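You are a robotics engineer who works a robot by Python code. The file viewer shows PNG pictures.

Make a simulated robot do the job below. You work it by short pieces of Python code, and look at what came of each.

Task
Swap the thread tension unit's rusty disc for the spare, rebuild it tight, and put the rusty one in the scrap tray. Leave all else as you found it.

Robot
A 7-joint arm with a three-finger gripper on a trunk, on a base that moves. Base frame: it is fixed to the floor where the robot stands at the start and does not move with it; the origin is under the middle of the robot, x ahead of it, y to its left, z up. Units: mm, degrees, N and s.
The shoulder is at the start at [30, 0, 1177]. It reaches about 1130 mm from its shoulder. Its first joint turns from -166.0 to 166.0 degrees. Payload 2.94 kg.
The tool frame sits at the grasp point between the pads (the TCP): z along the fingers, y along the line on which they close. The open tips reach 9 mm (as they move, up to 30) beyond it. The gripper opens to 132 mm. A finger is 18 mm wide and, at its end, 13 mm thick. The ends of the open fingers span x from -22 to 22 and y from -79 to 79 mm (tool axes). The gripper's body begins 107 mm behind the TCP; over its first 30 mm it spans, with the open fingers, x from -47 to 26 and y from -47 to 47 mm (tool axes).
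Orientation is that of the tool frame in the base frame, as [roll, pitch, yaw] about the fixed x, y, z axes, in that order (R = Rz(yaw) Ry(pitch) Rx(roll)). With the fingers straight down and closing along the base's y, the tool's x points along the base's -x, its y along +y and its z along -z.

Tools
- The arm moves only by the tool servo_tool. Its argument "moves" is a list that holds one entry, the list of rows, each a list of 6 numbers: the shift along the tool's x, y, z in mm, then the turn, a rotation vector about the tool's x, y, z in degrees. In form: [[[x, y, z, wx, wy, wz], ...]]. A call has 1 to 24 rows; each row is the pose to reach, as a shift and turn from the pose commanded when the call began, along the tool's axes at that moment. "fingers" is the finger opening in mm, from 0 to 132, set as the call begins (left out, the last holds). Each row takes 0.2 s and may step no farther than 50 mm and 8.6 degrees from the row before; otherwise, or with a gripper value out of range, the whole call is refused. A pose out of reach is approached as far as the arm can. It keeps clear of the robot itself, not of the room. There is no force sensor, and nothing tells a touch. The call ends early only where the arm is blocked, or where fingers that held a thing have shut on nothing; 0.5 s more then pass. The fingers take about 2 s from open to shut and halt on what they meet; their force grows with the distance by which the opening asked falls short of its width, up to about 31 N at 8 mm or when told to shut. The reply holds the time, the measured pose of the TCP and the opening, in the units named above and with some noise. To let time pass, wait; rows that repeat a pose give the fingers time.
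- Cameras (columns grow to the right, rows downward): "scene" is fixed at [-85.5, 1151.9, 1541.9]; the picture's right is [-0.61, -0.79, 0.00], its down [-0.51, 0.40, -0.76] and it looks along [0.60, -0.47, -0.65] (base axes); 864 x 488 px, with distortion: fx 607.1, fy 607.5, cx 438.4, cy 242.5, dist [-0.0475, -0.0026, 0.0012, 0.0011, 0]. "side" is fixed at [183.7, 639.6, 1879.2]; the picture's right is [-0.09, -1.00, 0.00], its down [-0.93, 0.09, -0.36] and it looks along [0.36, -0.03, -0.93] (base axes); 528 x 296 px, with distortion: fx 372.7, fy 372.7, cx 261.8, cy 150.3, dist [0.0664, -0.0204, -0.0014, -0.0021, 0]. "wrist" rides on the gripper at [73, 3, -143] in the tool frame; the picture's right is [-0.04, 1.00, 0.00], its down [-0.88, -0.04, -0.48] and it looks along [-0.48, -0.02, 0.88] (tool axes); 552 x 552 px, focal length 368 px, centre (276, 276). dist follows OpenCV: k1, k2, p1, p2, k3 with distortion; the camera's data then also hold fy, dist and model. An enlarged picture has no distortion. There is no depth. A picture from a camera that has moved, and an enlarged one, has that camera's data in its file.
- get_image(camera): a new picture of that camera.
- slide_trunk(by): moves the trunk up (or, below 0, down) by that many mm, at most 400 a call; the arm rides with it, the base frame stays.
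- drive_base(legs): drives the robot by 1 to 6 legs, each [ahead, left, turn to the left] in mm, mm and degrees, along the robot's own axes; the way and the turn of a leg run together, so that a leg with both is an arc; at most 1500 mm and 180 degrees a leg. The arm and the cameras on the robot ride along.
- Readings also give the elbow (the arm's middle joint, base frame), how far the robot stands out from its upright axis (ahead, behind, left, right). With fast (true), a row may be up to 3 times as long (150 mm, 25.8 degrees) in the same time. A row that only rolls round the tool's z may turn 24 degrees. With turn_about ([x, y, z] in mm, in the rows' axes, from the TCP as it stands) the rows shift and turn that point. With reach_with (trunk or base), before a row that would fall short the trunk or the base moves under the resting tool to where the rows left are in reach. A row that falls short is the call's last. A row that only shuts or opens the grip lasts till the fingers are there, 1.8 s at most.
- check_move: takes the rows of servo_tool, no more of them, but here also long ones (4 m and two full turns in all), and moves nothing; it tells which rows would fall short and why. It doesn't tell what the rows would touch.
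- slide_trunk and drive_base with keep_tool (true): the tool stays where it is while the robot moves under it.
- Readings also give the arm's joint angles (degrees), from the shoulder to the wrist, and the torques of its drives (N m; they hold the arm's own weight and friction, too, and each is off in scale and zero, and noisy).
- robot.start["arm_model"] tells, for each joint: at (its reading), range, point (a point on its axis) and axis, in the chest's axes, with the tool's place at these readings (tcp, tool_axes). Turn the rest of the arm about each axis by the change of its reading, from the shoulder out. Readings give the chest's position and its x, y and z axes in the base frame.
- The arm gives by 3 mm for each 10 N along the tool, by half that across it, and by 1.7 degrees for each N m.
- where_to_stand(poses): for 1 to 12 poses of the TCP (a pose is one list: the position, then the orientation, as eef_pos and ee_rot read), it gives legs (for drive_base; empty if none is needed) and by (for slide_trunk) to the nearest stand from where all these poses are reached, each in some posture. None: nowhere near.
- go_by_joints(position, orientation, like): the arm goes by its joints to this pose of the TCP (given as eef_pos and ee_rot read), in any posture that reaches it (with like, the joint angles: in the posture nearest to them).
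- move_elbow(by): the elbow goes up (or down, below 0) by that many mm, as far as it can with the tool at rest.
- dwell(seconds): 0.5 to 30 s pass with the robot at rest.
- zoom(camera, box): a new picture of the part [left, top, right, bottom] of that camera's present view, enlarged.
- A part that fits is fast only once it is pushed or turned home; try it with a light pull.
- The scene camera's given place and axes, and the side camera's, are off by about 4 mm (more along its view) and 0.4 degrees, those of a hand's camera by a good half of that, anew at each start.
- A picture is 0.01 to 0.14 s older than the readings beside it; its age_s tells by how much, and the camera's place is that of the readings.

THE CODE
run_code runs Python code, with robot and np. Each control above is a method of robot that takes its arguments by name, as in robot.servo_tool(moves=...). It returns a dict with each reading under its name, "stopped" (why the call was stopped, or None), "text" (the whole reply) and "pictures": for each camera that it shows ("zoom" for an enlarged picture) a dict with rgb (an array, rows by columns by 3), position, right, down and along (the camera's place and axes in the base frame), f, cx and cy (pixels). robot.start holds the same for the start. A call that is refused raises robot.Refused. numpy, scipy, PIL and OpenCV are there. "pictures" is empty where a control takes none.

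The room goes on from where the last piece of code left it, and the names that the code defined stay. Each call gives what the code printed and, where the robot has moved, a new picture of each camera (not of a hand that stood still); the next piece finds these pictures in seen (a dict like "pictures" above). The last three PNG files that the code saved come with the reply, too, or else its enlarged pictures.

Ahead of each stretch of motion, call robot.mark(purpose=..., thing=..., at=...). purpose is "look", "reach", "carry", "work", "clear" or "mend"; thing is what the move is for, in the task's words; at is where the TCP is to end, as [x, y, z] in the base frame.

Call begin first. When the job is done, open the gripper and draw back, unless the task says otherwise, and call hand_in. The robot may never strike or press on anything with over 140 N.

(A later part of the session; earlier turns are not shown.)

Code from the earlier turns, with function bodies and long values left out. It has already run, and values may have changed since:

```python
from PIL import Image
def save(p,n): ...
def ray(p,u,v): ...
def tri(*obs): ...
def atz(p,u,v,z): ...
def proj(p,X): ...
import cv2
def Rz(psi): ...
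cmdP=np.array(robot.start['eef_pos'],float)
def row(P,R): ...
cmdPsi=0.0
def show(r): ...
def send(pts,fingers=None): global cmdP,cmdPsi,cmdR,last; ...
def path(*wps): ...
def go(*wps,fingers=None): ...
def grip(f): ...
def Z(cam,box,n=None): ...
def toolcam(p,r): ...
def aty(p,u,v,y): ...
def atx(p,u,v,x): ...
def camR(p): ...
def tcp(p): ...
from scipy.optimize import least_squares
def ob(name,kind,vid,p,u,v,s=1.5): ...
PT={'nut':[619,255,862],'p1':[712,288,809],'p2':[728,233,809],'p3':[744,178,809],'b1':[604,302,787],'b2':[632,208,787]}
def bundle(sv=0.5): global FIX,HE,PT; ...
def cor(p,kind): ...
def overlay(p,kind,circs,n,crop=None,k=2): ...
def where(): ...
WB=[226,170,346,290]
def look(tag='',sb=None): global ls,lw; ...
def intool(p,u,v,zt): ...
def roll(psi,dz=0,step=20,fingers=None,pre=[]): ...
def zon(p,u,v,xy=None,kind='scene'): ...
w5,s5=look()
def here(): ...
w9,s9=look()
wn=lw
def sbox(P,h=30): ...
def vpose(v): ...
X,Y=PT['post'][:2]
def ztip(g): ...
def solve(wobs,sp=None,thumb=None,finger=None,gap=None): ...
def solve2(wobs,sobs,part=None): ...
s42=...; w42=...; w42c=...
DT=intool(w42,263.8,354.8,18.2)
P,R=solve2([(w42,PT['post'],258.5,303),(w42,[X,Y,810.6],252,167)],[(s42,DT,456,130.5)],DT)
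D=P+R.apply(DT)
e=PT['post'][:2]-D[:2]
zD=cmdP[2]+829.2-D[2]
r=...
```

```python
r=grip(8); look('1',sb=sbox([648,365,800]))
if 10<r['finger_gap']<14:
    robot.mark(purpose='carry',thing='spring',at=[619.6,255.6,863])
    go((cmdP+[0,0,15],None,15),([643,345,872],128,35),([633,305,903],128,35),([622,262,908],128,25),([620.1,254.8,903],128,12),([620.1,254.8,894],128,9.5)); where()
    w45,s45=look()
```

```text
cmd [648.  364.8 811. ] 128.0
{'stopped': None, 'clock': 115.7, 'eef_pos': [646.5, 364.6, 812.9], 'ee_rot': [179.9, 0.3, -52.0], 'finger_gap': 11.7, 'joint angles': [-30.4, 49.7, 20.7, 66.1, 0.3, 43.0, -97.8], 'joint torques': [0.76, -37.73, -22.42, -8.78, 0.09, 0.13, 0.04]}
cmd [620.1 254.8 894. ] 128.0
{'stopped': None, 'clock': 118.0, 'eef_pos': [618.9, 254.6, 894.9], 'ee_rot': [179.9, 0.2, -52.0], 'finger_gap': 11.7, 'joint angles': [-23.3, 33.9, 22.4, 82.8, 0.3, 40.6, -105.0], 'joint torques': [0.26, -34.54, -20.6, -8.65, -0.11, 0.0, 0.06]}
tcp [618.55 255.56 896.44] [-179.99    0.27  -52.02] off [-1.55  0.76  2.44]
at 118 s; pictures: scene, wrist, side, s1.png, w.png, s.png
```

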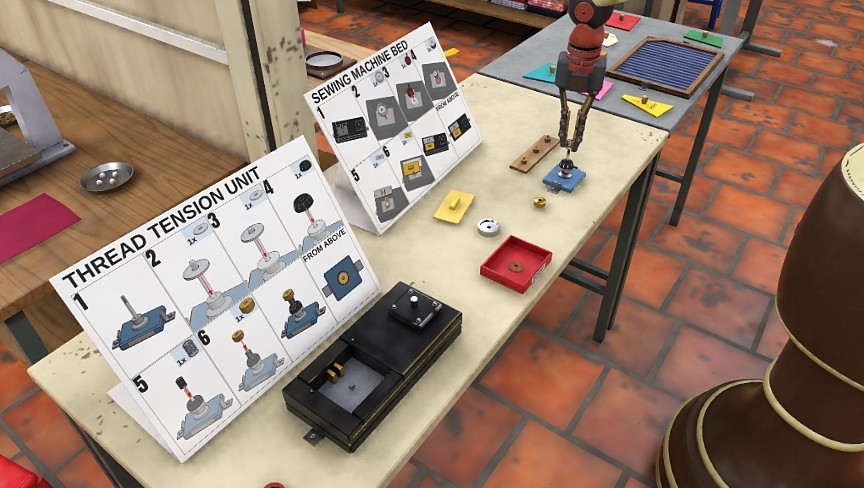

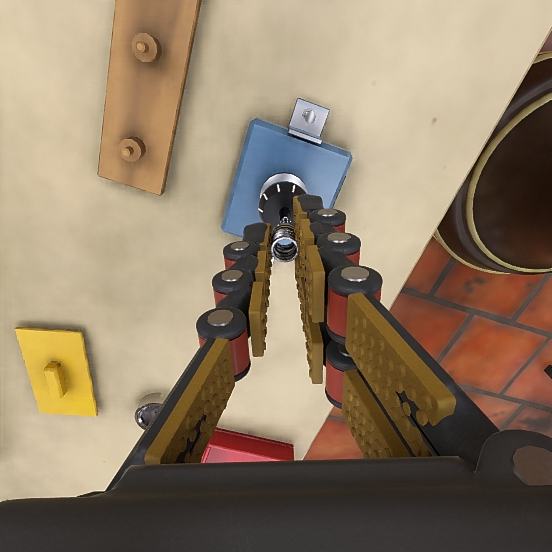

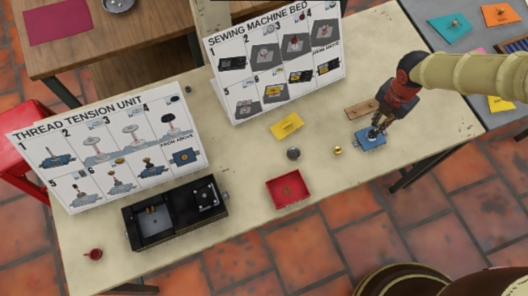

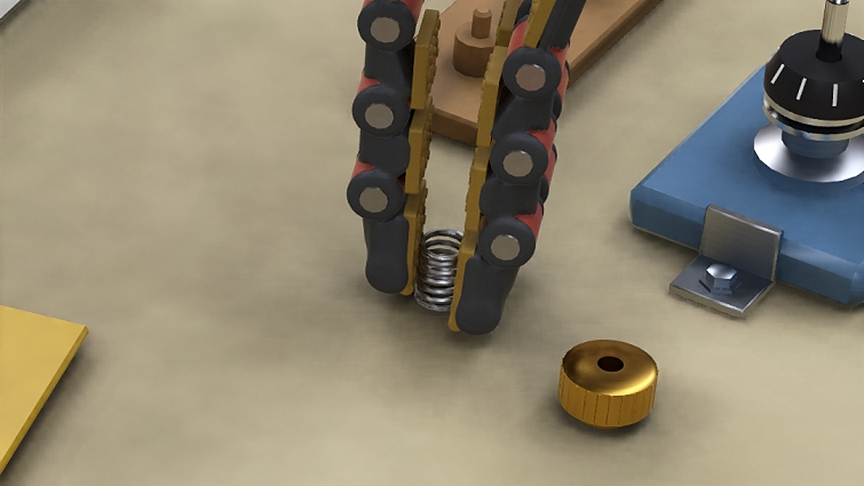

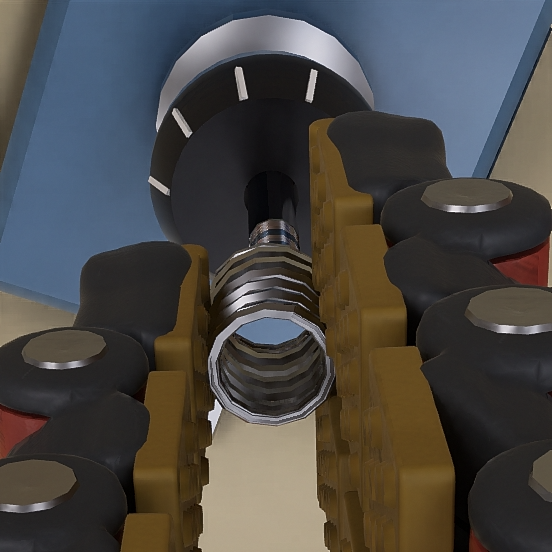

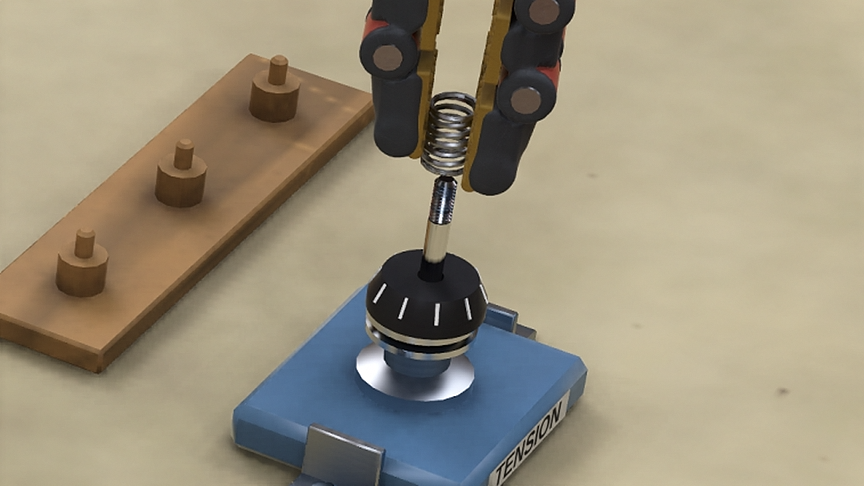

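```python
go(([619.9,254.4,886],None,4),([619.9,254.4,866],None,10),([619.9,254.4,860.2],None,3)); where(); w46,s46=look()
```

```text
cmd [619.9 254.4 860.2] 128.0
{'stopped': None, 'clock': 119.9, 'eef_pos': [619.5, 255.4, 863.2], 'ee_rot': [179.9, 0.2, -52.0], 'finger_gap': 11.7, 'joint angles': [-23.2, 36.4, 23.5, 81.8, 0.3, 38.0, -105.0], 'joint torques': [0.86, -33.83, -21.2, -8.17, 0.09, 0.02, 0.0]}
tcp [618.53 256.48 863.18] [179.99   0.3  -51.87] off [-1.37  2.08  2.98]
at 120 s; pictures: scene, wrist, side, w.png, s.png
```

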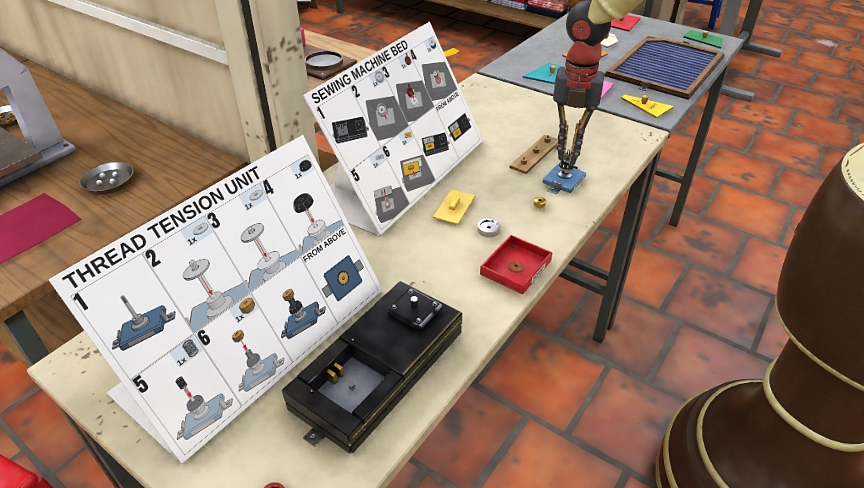

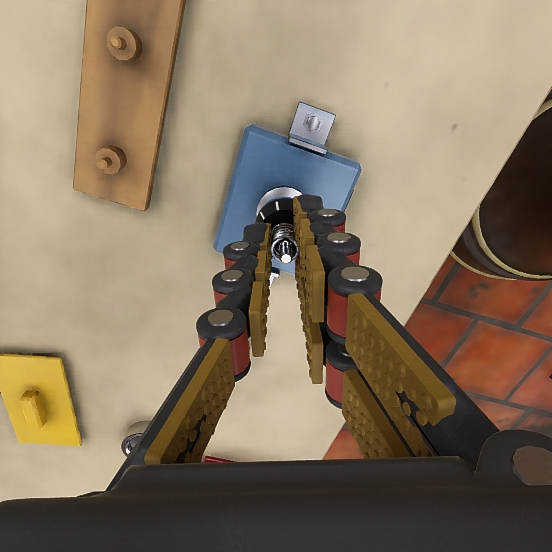

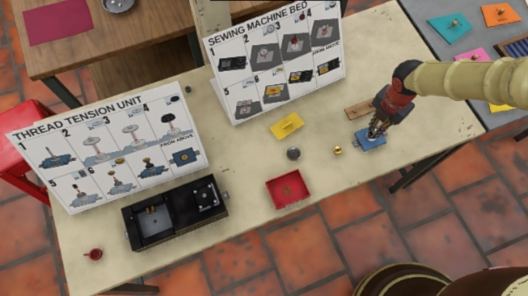

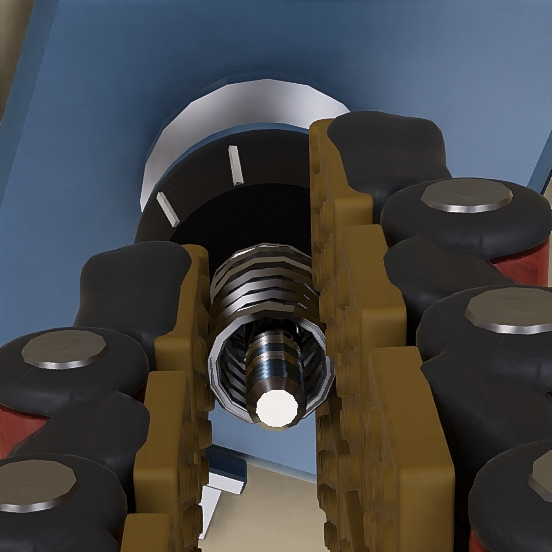

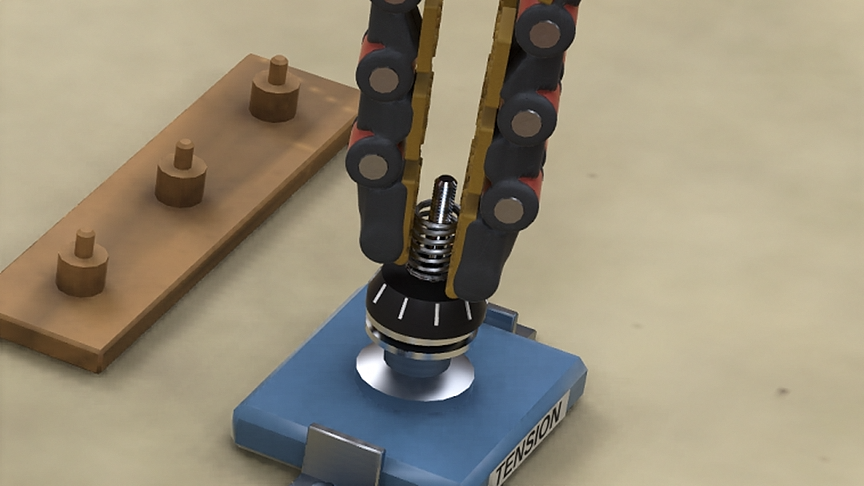

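```python
go((cmdP+[-0.4,-0.2,-1.6],None,3))
robot.mark(purpose='clear',thing='spring',at=[619,255,899])
grip(34); look('1')
robot.mark(purpose='reach',thing='thumb nut',at=[584.3,366,814.5])
go((cmdP+[0,0,38],None,13),([612,277,898],128,25),([589,350,868],128,42),([585,365,842],128,33),([585,365,811.3],128,10.5)); where()
w47,s47=look(sb=sbox([585,365,800]))
```

```text
cmd [619.5 254.2 858.6] 128.0
{'stopped': None, 'clock': 120.2, 'eef_pos': [619.8, 254.6, 862.4], 'ee_rot': [179.9, 0.2, -52.0], 'finger_gap': 11.7, 'joint angles': [-23.2, 36.5, 23.6, 81.8, 0.3, 37.9, -105.1], 'joint torques': [0.59, -33.72, -20.71, -7.58, 0.14, 0.05, -0.07]}
cmd [619.5 254.2 858.6] 128.0
{'stopped': None, 'clock': 121.2, 'eef_pos': [618.3, 253.3, 860.1], 'ee_rot': [179.9, 0.2, -52.0], 'finger_gap': 33.9, 'joint angles': [-23.2, 36.5, 23.6, 81.8, 0.3, 37.9, -105.0], 'joint torques': [0.47, -33.93, -21.0, -7.65, -0.02, 0.05, -0.01]}
cmd [585.  365.  811.3] 128.0
{'stopped': None, 'clock': 123.7, 'eef_pos': [583.9, 366.4, 814.9], 'ee_rot': [-179.9, 0.0, -52.0], 'finger_gap': 33.9, 'joint angles': [-33.3, 42.9, 23.9, 76.2, 0.3, 36.5, -94.9], 'joint torques': [0.48, -35.62, -21.32, -7.75, 0.12, 0.02, -0.02]}
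tcp [583.86 366.19 814.31] [-1.7979e+02  1.5000e-01 -5.1950e+01] off [-1.14  1.19  3.01]
at 124 s; pictures: scene, wrist, side, s1.png, w.png, s.png
```

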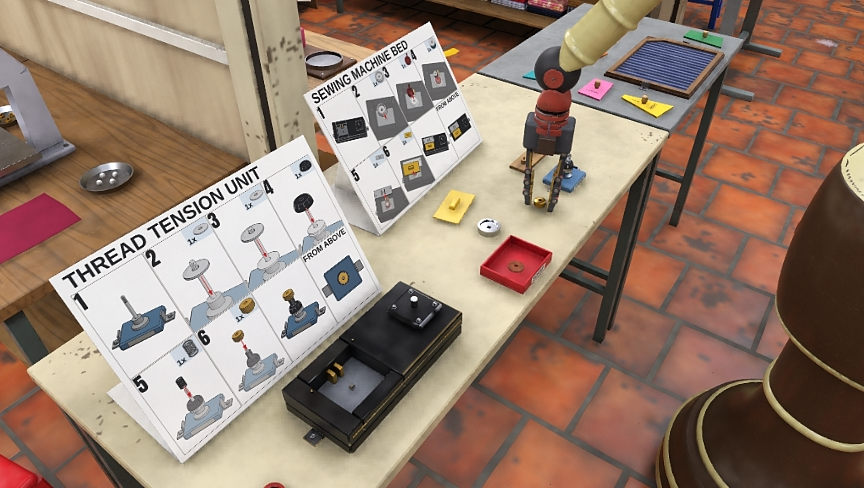

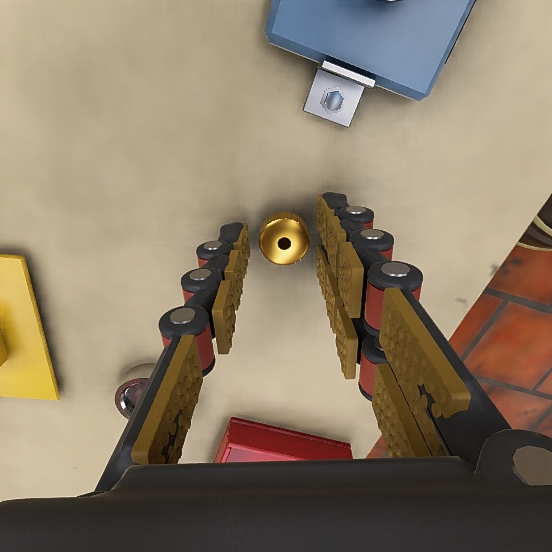

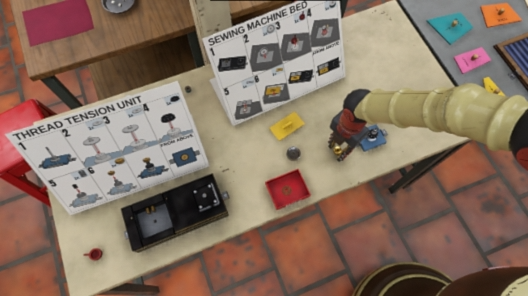

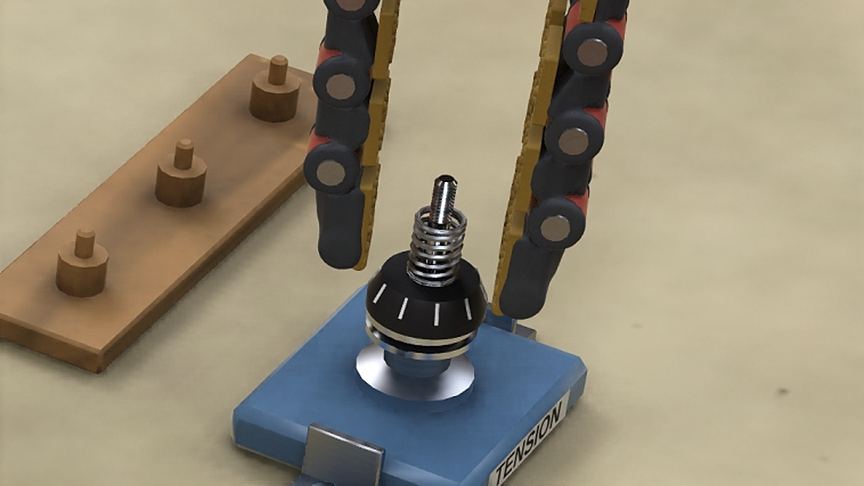

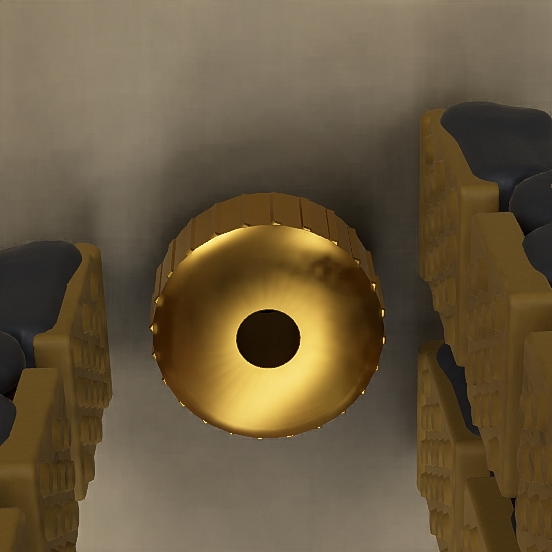

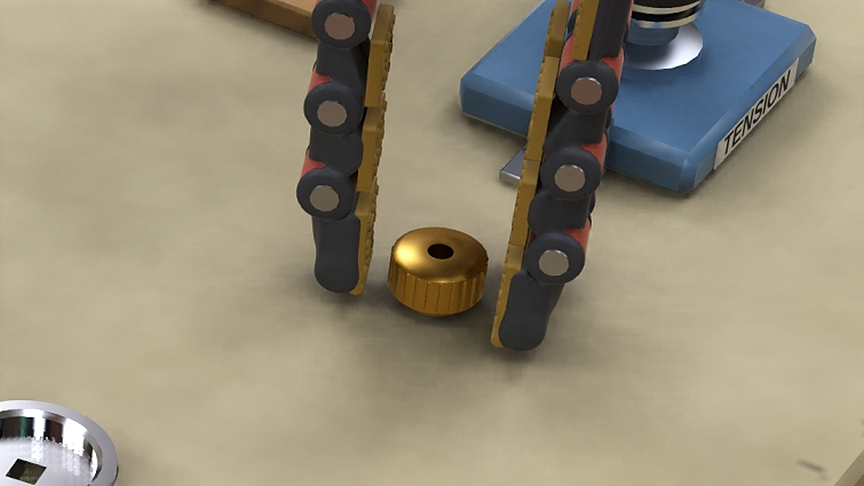

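```python
q=cmdP+[0.2,-0.5,-0.6]; r=send([(q,128),(q,128)],14); w48,s48=look('1',sb=sbox([585,365,800]))
if 21<r['finger_gap']<24.5:
    robot.mark(purpose='carry',thing='thumb nut',at=[619,255,884])
    go((cmdP+[0,0,15],None,15),([590,348,872],144,35),([602,308,903],160,35),([617,262,908],182,25),([619.3,254.3,903],188,12),([619.3,254.3,893.5],188,9.5)); where()
    w49,s49=look(); w49b=Z('wrist',[200,0,380,180])
```

```text
cmd [585.2 364.5 810.7] 128
{'stopped': None, 'clock': 125.3, 'eef_pos': [584.7, 365.3, 813.0], 'ee_rot': [180.0, 0.1, -52.0], 'finger_gap': 22.4, 'joint angles': [-33.3, 43.1, 23.8, 76.1, 0.2, 36.7, -94.9], 'joint torques': [0.43, -36.26, -21.55, -7.39, 0.08, 0.01, 0.04]}
cmd [619.3 254.3 893.5] 188.0
{'stopped': None, 'clock': 127.8, 'eef_pos': [617.8, 254.3, 895.8], 'ee_rot': [179.8, -0.2, 8.0], 'finger_gap': 22.4, 'joint angles': [-23.4, 33.0, 23.7, 82.5, -0.2, 40.4, -164.3], 'joint torques': [0.51, -33.5, -21.35, -7.97, 0.06, -0.06, 0.06]}
tcp [617.16 254.12 897.65] [ 1.799e+02 -4.000e-02  7.860e+00] off [-2.14 -0.18  4.15]
at 128 s; pictures: scene, wrist, side, s1.png, w.png, s.png
```

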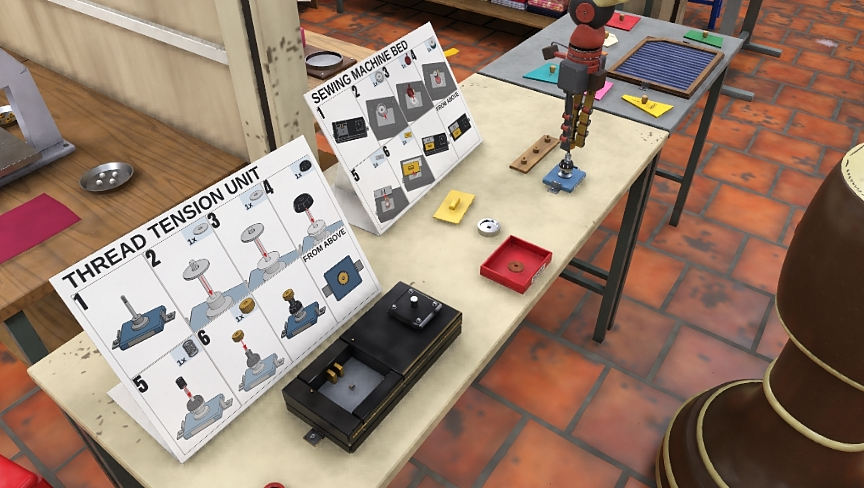

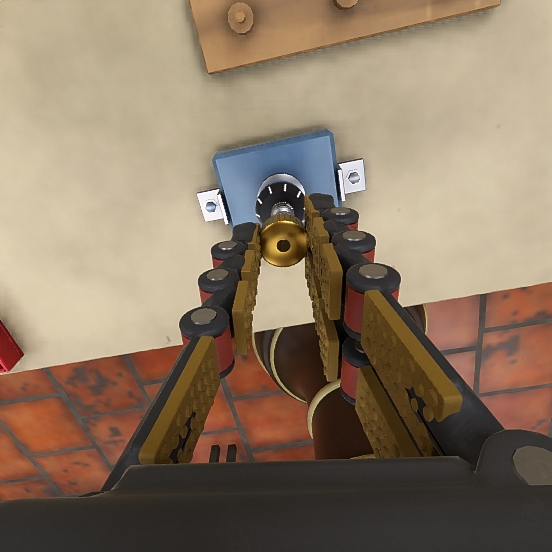

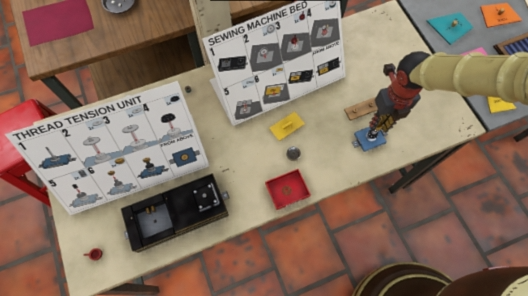

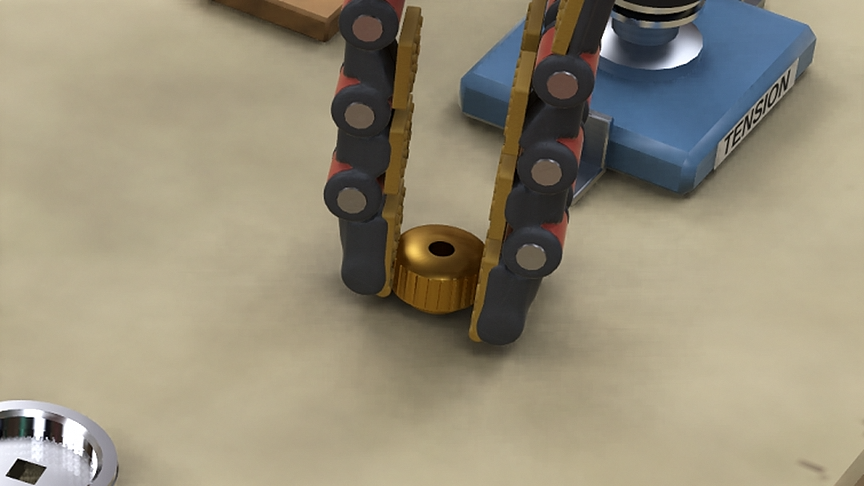

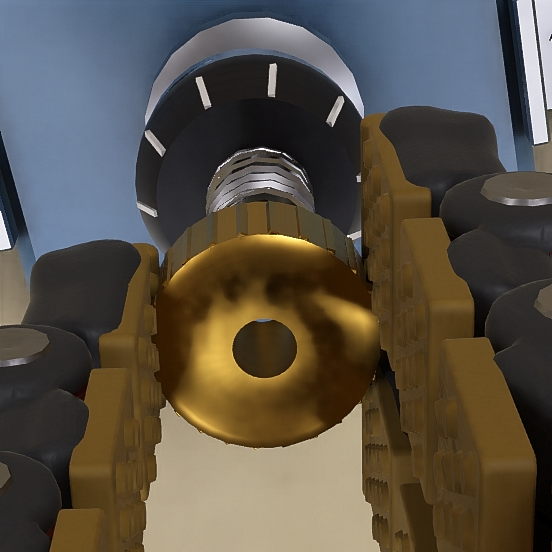

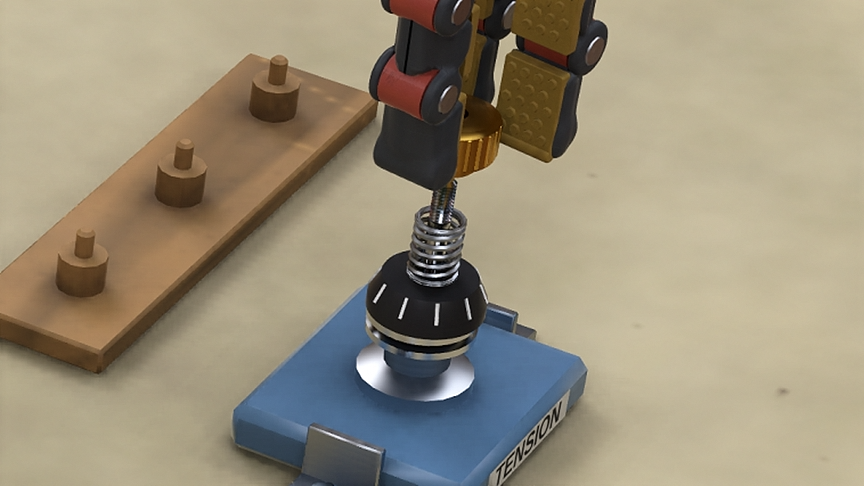

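```python
def flange(p,u0=175,u1=345,v0=5,v1=130):
    im=cv2.GaussianBlur(p['rgb'].astype(float),(0,0),0.8);k=im[...,0]/(im[...,2]+1);pts=[]
    for u in range(u0,u1,4):
        i=np.argmax(k[v0:v1,u]>0.78)
        if i>0: pts.append((u,v0+i))
    return np.array(pts)
def fit(p,sp,pins,PIN=None):
    P0,R=tcp(p);q=cor(p,'wrist');F=flange(p)
    W=np.array([atz(q,u,v,799.3)[:2] for u,v in F])
    o=least_squares(lambda c:np.linalg.norm(W-c,axis=1)-16,[X,Y],loss='soft_l1',f_scale=.2)
    u,v=proj(q,np.r_[o.x,799.3]);print('flange px',round(u,1),round(v,1),'rms',o.fun.std().round(2))
    return u,v
ua,va=fit(wn,None,None);ub,vb=fit(w49,None,None);uc,vc=fit(w9,None,None);ud,vd=fit(w5,None,None)
corner=np.array([-21.83,11.6,28.75])
for w,sp,(u,v),c,n,zt in[(w5,s5,(ud,vd),(541,211),(263,350),18.6),(w9,s9,(uc,vc),(540,203),(270.5,350),18.6),(wn,s9,(ua,va),(545,186),(264.5,343.5),19.4),(w49,s49,(ub,vb),(551,162),(264.8,348.5),18.6)]:
    NT=intool(w,*n,zt);print(NT); solve2([(w,[X,Y,799.3],u,v)],[(sp,corner,*c)],NT)
```

```text
flange px 258.6 144.9 rms 0.07
flange px 254.5 128.8 rms 0.07
flange px 260.8 159.7 rms 0.08
flange px 255.4 162.2 rms 0.07
[ 0.52 -0.09 18.6 ]
TCP [618.69 254.72 881.64] off [ -0.61   0.42 -11.86] res [ 0.7 -0.  -0.  -0.3 -0.5 -0.7  0.1]
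part [619.14 254.94 863.04]
[ 0.48  0.69 18.6 ]
TCP [618.92 255.55 884.19] off [-0.38  1.25 -9.31] res [-0.7 -0.3  0.5 -0.5 -0.6 -1.1  0.2]
part [619.48 254.98 865.59]
[ 0.89  0.1  19.4 ]
TCP [618.61 254.95 889.51] off [-0.69  0.65 -3.99] res [ 0.  -0.3  0.1 -0.4 -0.5 -0.8  0.1]
part [619.46 255.09 870.11]
[ 0.68  0.11 18.6 ]
TCP [618.18 255.08 896.92] off [-1.12  0.78  3.42] res [ 0.7  0.6 -0.5 -0.7 -0.9 -1.2  0.1]
part [618.88 255.04 878.32]
at 128 s; pictures: none, as the robot has not moved
```

```python
r=go(([619.7,254.3,891.5],None,3),([619.7,254.3,885.5],None,2)); Pq=where(); look('1')
if r['joint torques'][1]<-32 and Pq[2]-cmdP[2]<5.2:
    go(([619.5,254.3,880],None,2)); where(); w50,s50=look()
```

```text
cmd [619.7 254.3 885.5] 188.0
{'stopped': None, 'clock': 129.0, 'eef_pos': [618.5, 254.3, 887.8], 'ee_rot': [179.9, -0.1, 7.9], 'finger_gap': 22.4, 'joint angles': [-23.3, 33.7, 23.9, 82.1, -0.1, 40.0, -164.4], 'joint torques': [1.45, -34.57, -21.8, -8.05, -0.12, -0.2, -0.03]}
tcp [617.51 253.8  889.97] [-1.7999e+02  1.3000e-01  7.8200e+00] off [-2.19 -0.5   4.47]
cmd [619.5 254.3 880. ] 188.0
{'stopped': None, 'clock': 130.0, 'eef_pos': [617.8, 254.8, 882.5], 'ee_rot': [179.8, 0.1, 7.9], 'finger_gap': 22.4, 'joint angles': [-23.3, 34.3, 24.1, 81.9, -0.1, 39.5, -164.4], 'joint torques': [0.78, -34.16, -23.15, -10.35, -0.06, -0.74, -0.13]}
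tcp [617.5  254.83 882.29] [1.7982e+02 8.0000e-02 7.8400e+00] off [-2.    0.53  2.29]
at 130 s; pictures: scene, wrist, side, s1.png, w.png, s.png
```

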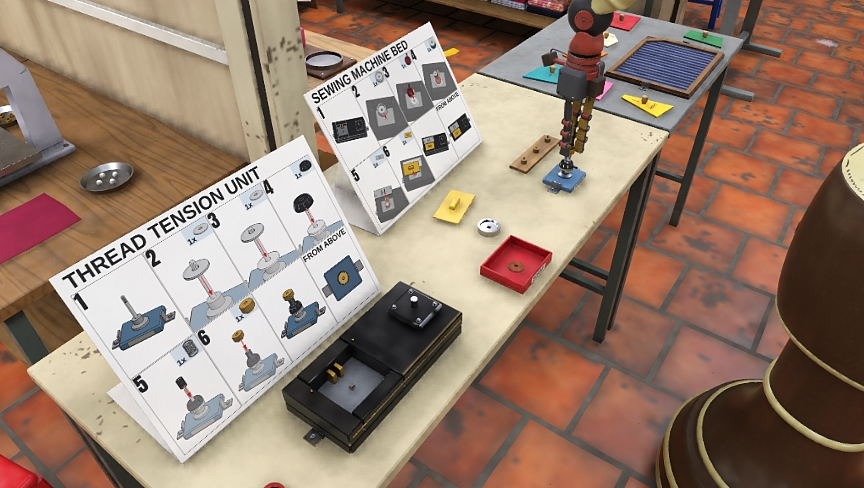

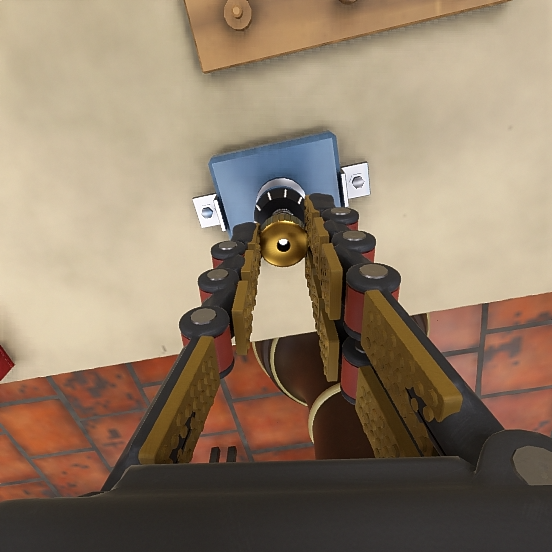

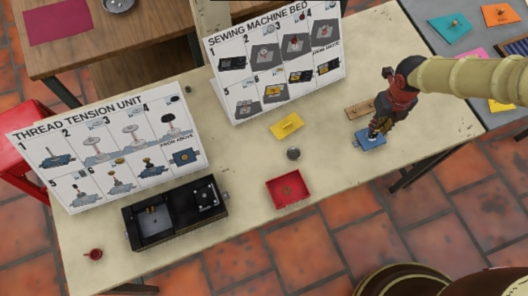

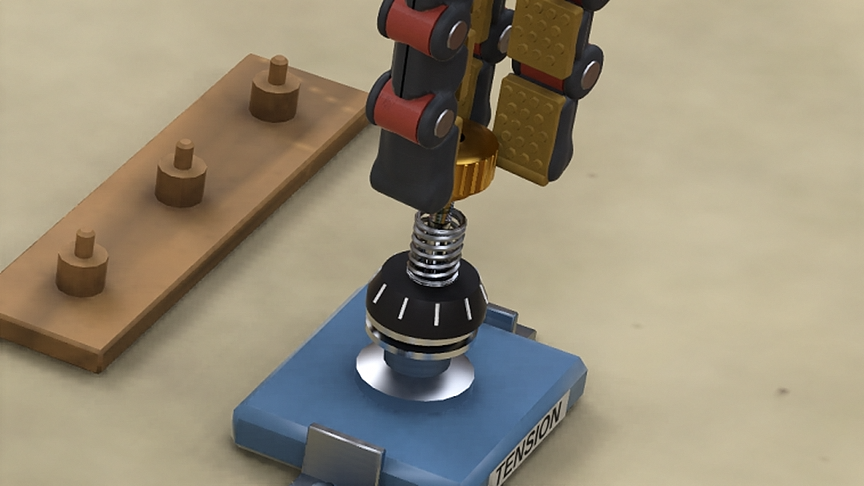

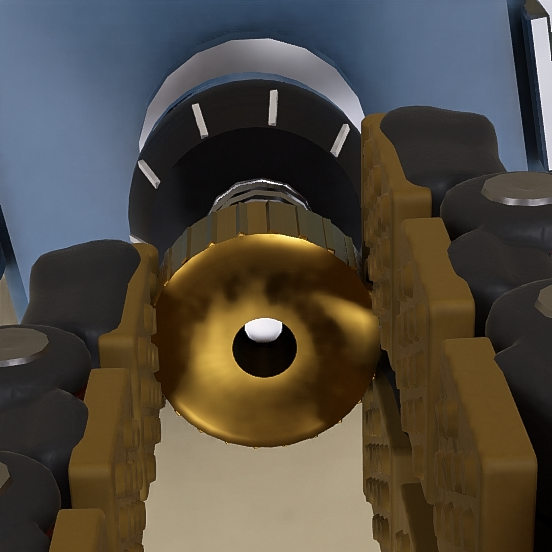

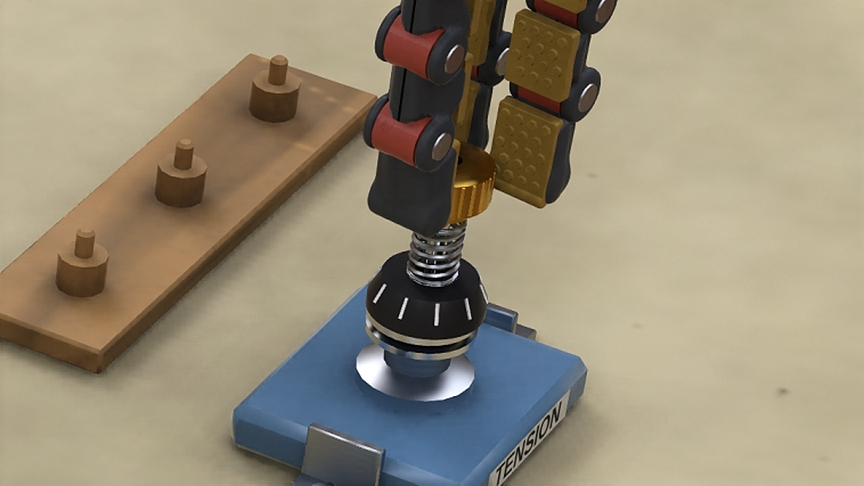

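```python
robot.mark(purpose='work',thing='thumb nut',at=[619,255,880])
roll(-142,-1.6,step=20,pre=[(cmdP+[-0.3,0.1,-1],182)]); where(); w51,s51=look()
```

```text
cmd [619.5 254.3 878.4] -142.0
{'stopped': None, 'clock': 134.0, 'eef_pos': [616.8, 254.7, 882.0], 'ee_rot': [-180.0, 0.1, 37.9], 'finger_gap': 22.4, 'joint angles': [-23.3, 33.4, 26.0, 80.7, 0.0, 39.6, 165.4], 'joint torques': [-0.51, -33.74, -22.78, -9.85, -0.02, -0.62, 0.02]}
tcp [616.07 252.22 881.47] [1.7999e+02 5.0000e-02 3.7820e+01] off [-3.43 -2.08  3.07]
at 134 s; pictures: scene, wrist, side, w.png, s.png
```

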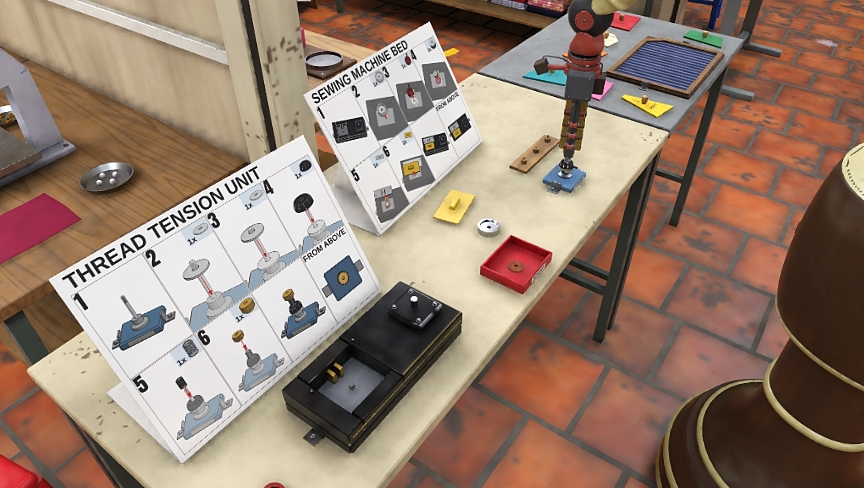

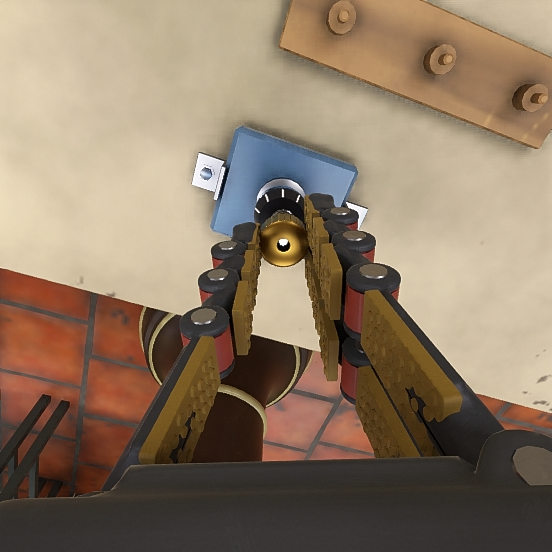

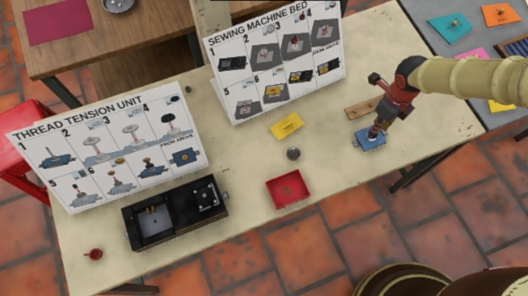

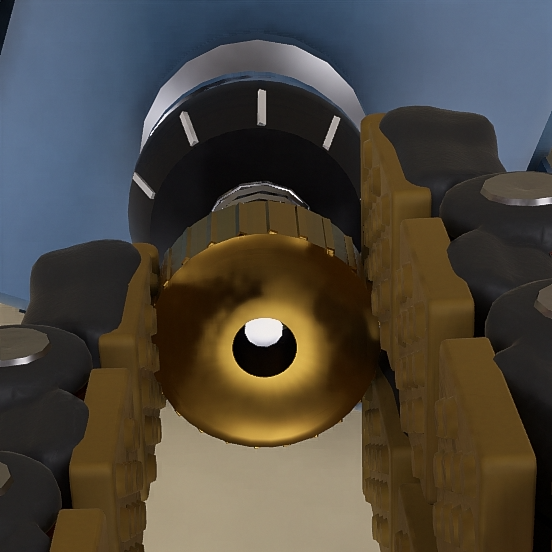

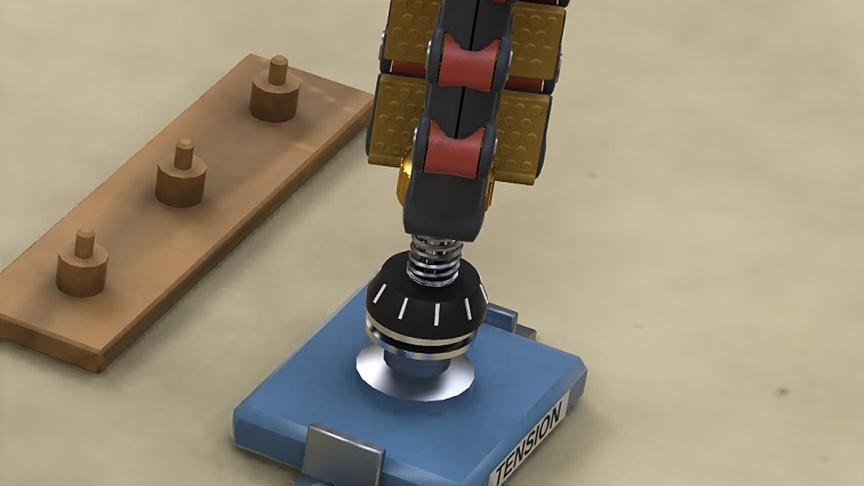

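```python
roll(188,0,step=23.6,fingers=34,pre=here()); where(); w52,s52=look('1')
roll(-142,-1.4,step=22,fingers=14,pre=here()); where(); w53,s53=look(); save(w52,'w1.png')
```

```text
cmd [619.5 254.3 878.4] 188.0
{'stopped': None, 'clock': 138.1, 'eef_pos': [618.5, 252.7, 882.8], 'ee_rot': [179.9, 0.0, 8.0], 'finger_gap': 33.9, 'joint angles': [-23.3, 32.6, 27.5, 79.6, 0.0, 40.0, -164.7], 'joint torques': [0.5, -33.8, -21.07, -7.74, 0.17, -0.12, 0.04]}
tcp [619.28 254.96 881.78] [-1.7992e+02 -1.0000e-01  8.0300e+00] off [-0.22  0.66  3.38]
cmd [619.5 254.3 877. ] -142.0
{'stopped': None, 'clock': 142.6, 'eef_pos': [617.9, 254.4, 878.8], 'ee_rot': [-179.8, 0.0, 37.8], 'finger_gap': 22.2, 'joint angles': [-23.2, 32.2, 28.6, 78.9, 0.3, 40.0, 165.2], 'joint torques': [1.54, -31.1, -19.31, -7.05, -0.08, 0.29, 0.01]}
tcp [617.86 254.45 881.37] [-1.7977e+02 -4.0000e-02  3.7810e+01] off [-1.64  0.15  4.37]
at 143 s; pictures: scene, wrist, side, w.png, s.png, w1.png
```

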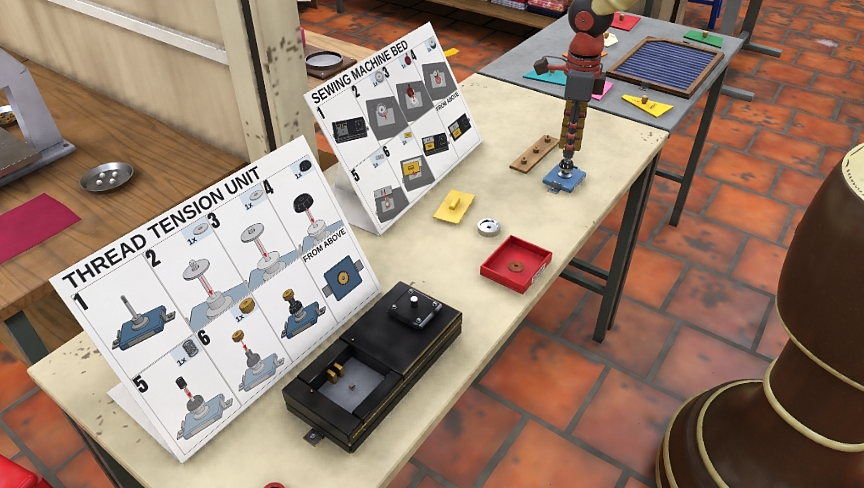

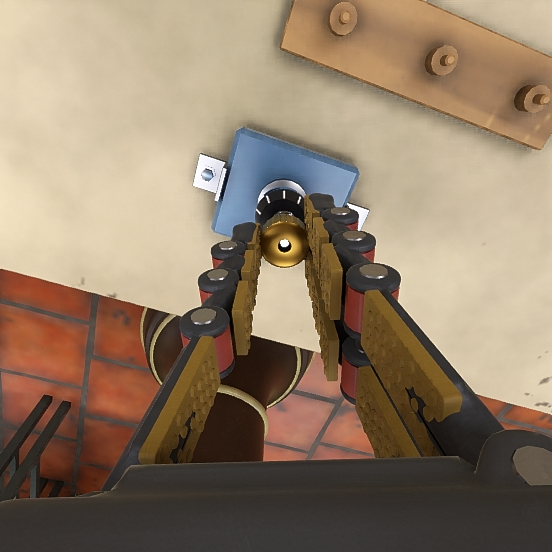

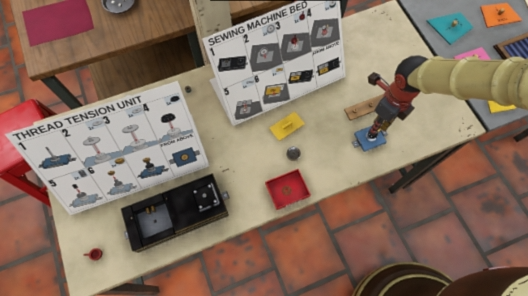

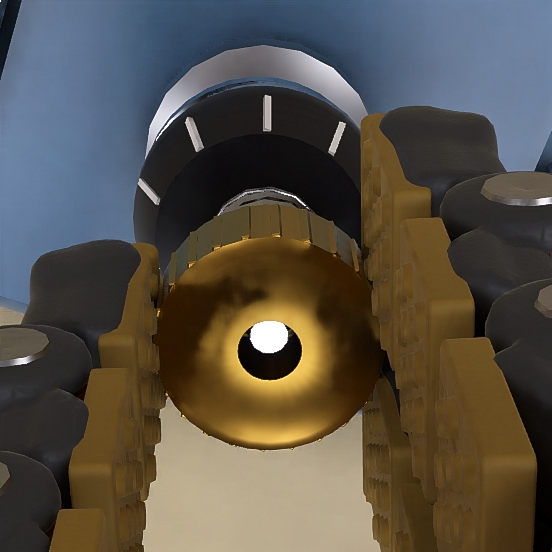

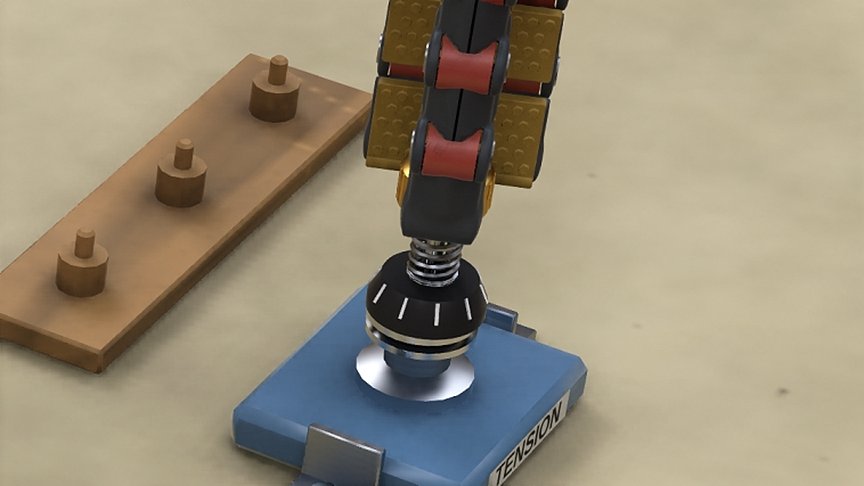

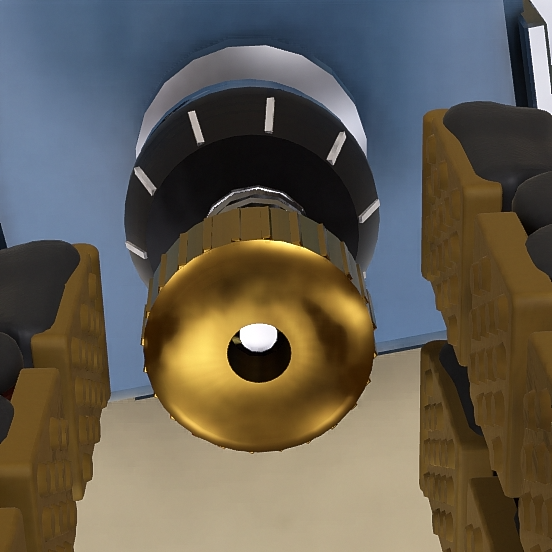

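```python
roll(188,0.2,step=23.6,fingers=34,pre=here()); where(); w54,s54=look('1')
roll(-142,-1.0,step=20,fingers=14,pre=here()); where(); w55,s55=look(); save(w54,'w1.png')
```

```text
cmd [619.5 254.3 877.2] 188.0
{'stopped': None, 'clock': 146.5, 'eef_pos': [618.1, 254.7, 878.6], 'ee_rot': [-179.8, -0.3, 8.0], 'finger_gap': 34.4, 'joint angles': [-23.3, 31.6, 29.7, 78.3, 0.3, 39.8, -165.0], 'joint torques': [0.57, -32.96, -22.01, -8.35, -0.02, -0.01, -0.03]}
tcp [617.62 254.77 880.28] [-179.73   -0.18    8.03] off [-1.88  0.47  3.08]
cmd [619.5 254.3 876.2] -142.0
{'stopped': None, 'clock': 151.1, 'eef_pos': [617.7, 254.6, 879.9], 'ee_rot': [-179.7, -0.2, 38.1], 'finger_gap': 22.5, 'joint angles': [-23.3, 31.6, 30.0, 77.8, 0.4, 40.1, 164.8], 'joint torques': [1.89, -32.72, -20.74, -6.91, -0.29, 0.06, 0.0]}
tcp [617.88 254.86 878.64] [-1.7981e+02 -1.4000e-01  3.8150e+01] off [-1.62  0.56  2.44]
at 151 s; pictures: scene, wrist, side, w.png, s.png, w1.png
```

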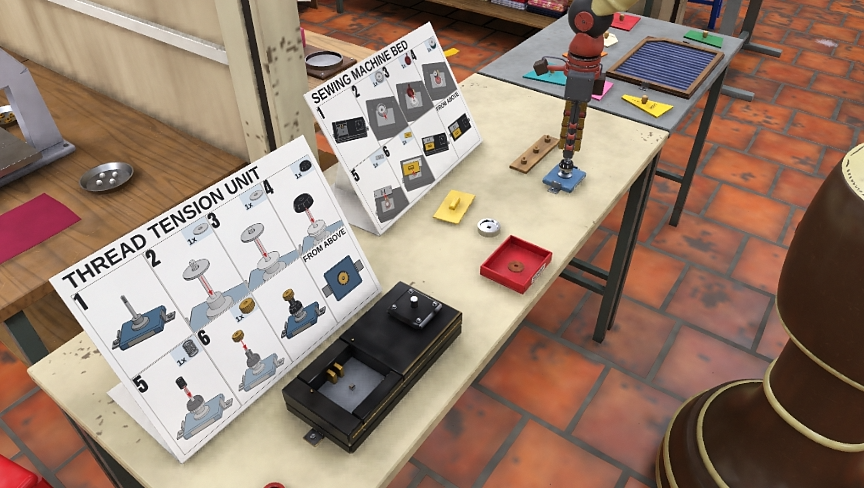

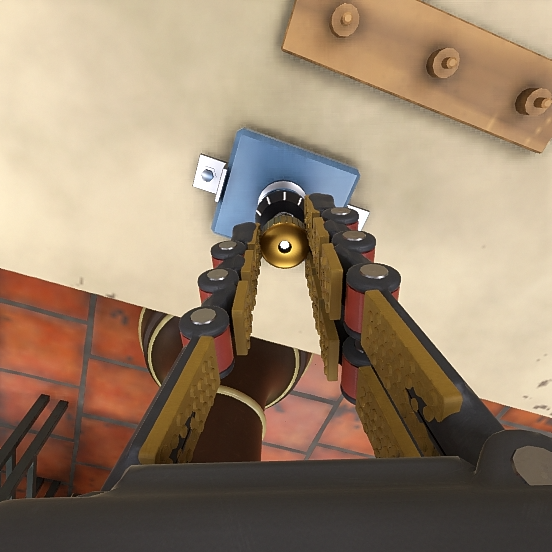

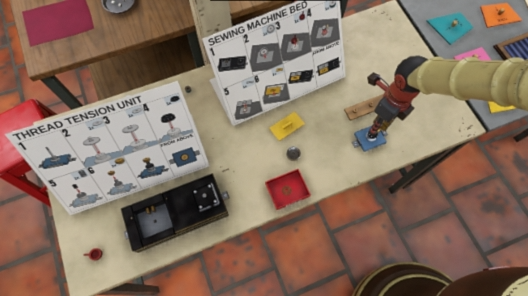

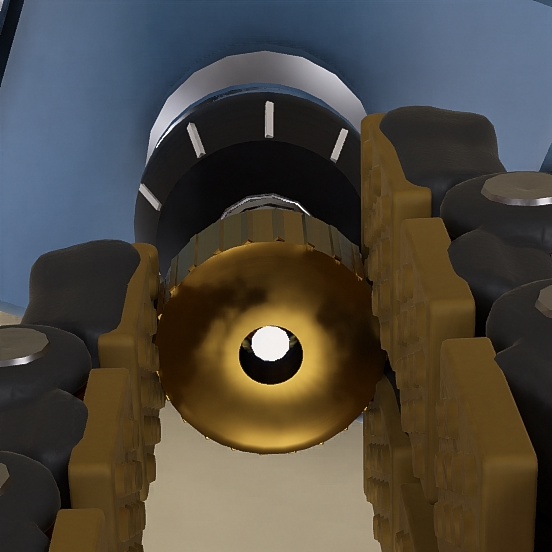

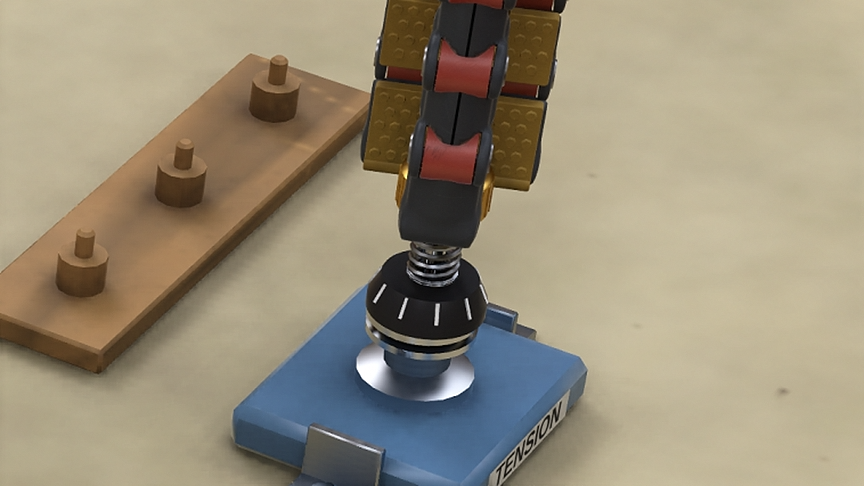

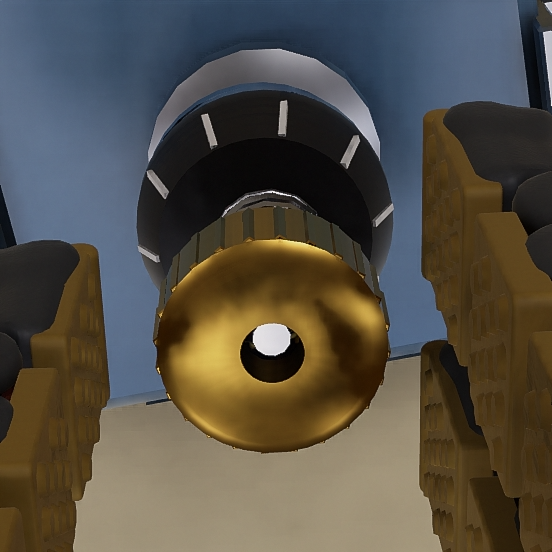

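```python
roll(70,0.6,step=23.6,fingers=34,pre=here())
r=roll(10,-0.3,step=20,fingers=14,pre=here()); strips=[Z('wrist',WB)['rgb'][190:400,140:400]]
while abs(r['joint torques'][6])<0.25 and cmdPsi>-100 and not r['stopped']:
    r=roll(cmdPsi-20,-0.06,step=10); strips.append(Z('wrist',WB)['rgb'][190:400,140:400])
while len(strips)%4: strips.append(strips[0]*0)
Image.fromarray(np.vstack([np.hstack(strips[i:i+4]) for i in range(0,len(strips),4)])).save('a.png')
w56,s56=look()
```

```text
cmd [619.5 254.3 876.8] 70.0
{'stopped': None, 'clock': 154.2, 'eef_pos': [618.7, 254.0, 877.8], 'ee_rot': [179.8, 0.0, -109.6], 'finger_gap': 33.6, 'joint angles': [-23.2, 31.4, 30.4, 77.4, 0.2, 40.6, -47.3], 'joint torques': [0.8, -33.63, -21.75, -8.39, 0.16, 0.08, 0.09]}
cmd [619.5 254.3 876.5] 10.0
{'stopped': None, 'clock': 156.3, 'eef_pos': [619.2, 253.9, 877.5], 'ee_rot': [180.0, 0.1, -169.7], 'finger_gap': 22.8, 'joint angles': [-23.3, 31.3, 30.6, 77.5, 0.0, 40.2, 13.0], 'joint torques': [-1.23, -33.37, -21.95, -8.02, 0.71, 0.25, -0.01]}
cmd [619.5 254.3 876.4] -10.0
{'stopped': None, 'clock': 157.0, 'eef_pos': [619.0, 253.8, 877.4], 'ee_rot': [-180.0, 0.1, 170.4], 'finger_gap': 22.8, 'joint angles': [-23.3, 31.3, 30.6, 77.4, -0.1, 40.3, 33.0], 'joint torques': [-1.29, -33.44, -21.71, -8.18, 0.55, 0.16, 0.02]}
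cmd [619.5 254.3 876.4] -30.0
{'stopped': None, 'clock': 158.0, 'eef_pos': [618.4, 253.8, 877.3], 'ee_rot': [179.9, -0.2, 150.0], 'finger_gap': 22.3, 'joint angles': [-23.2, 32.3, 28.7, 78.7, 0.4, 40.0, 52.9], 'joint torques': [-0.07, -31.51, -20.2, -7.49, 0.28, -0.15, 0.09]}
cmd [619.5 254.3 876.3] -50.0
{'stopped': None, 'clock': 158.8, 'eef_pos': [618.3, 253.7, 878.9], 'ee_rot': [-179.9, -0.3, 130.1], 'finger_gap': 22.3, 'joint angles': [-23.2, 32.4, 28.6, 78.6, 0.5, 40.2, 72.6], 'joint torques': [1.45, -31.94, -20.57, -8.02, 0.06, -0.24, 0.25]}
at 159 s; pictures: scene, wrist, side, a.png, w.png, s.png
```

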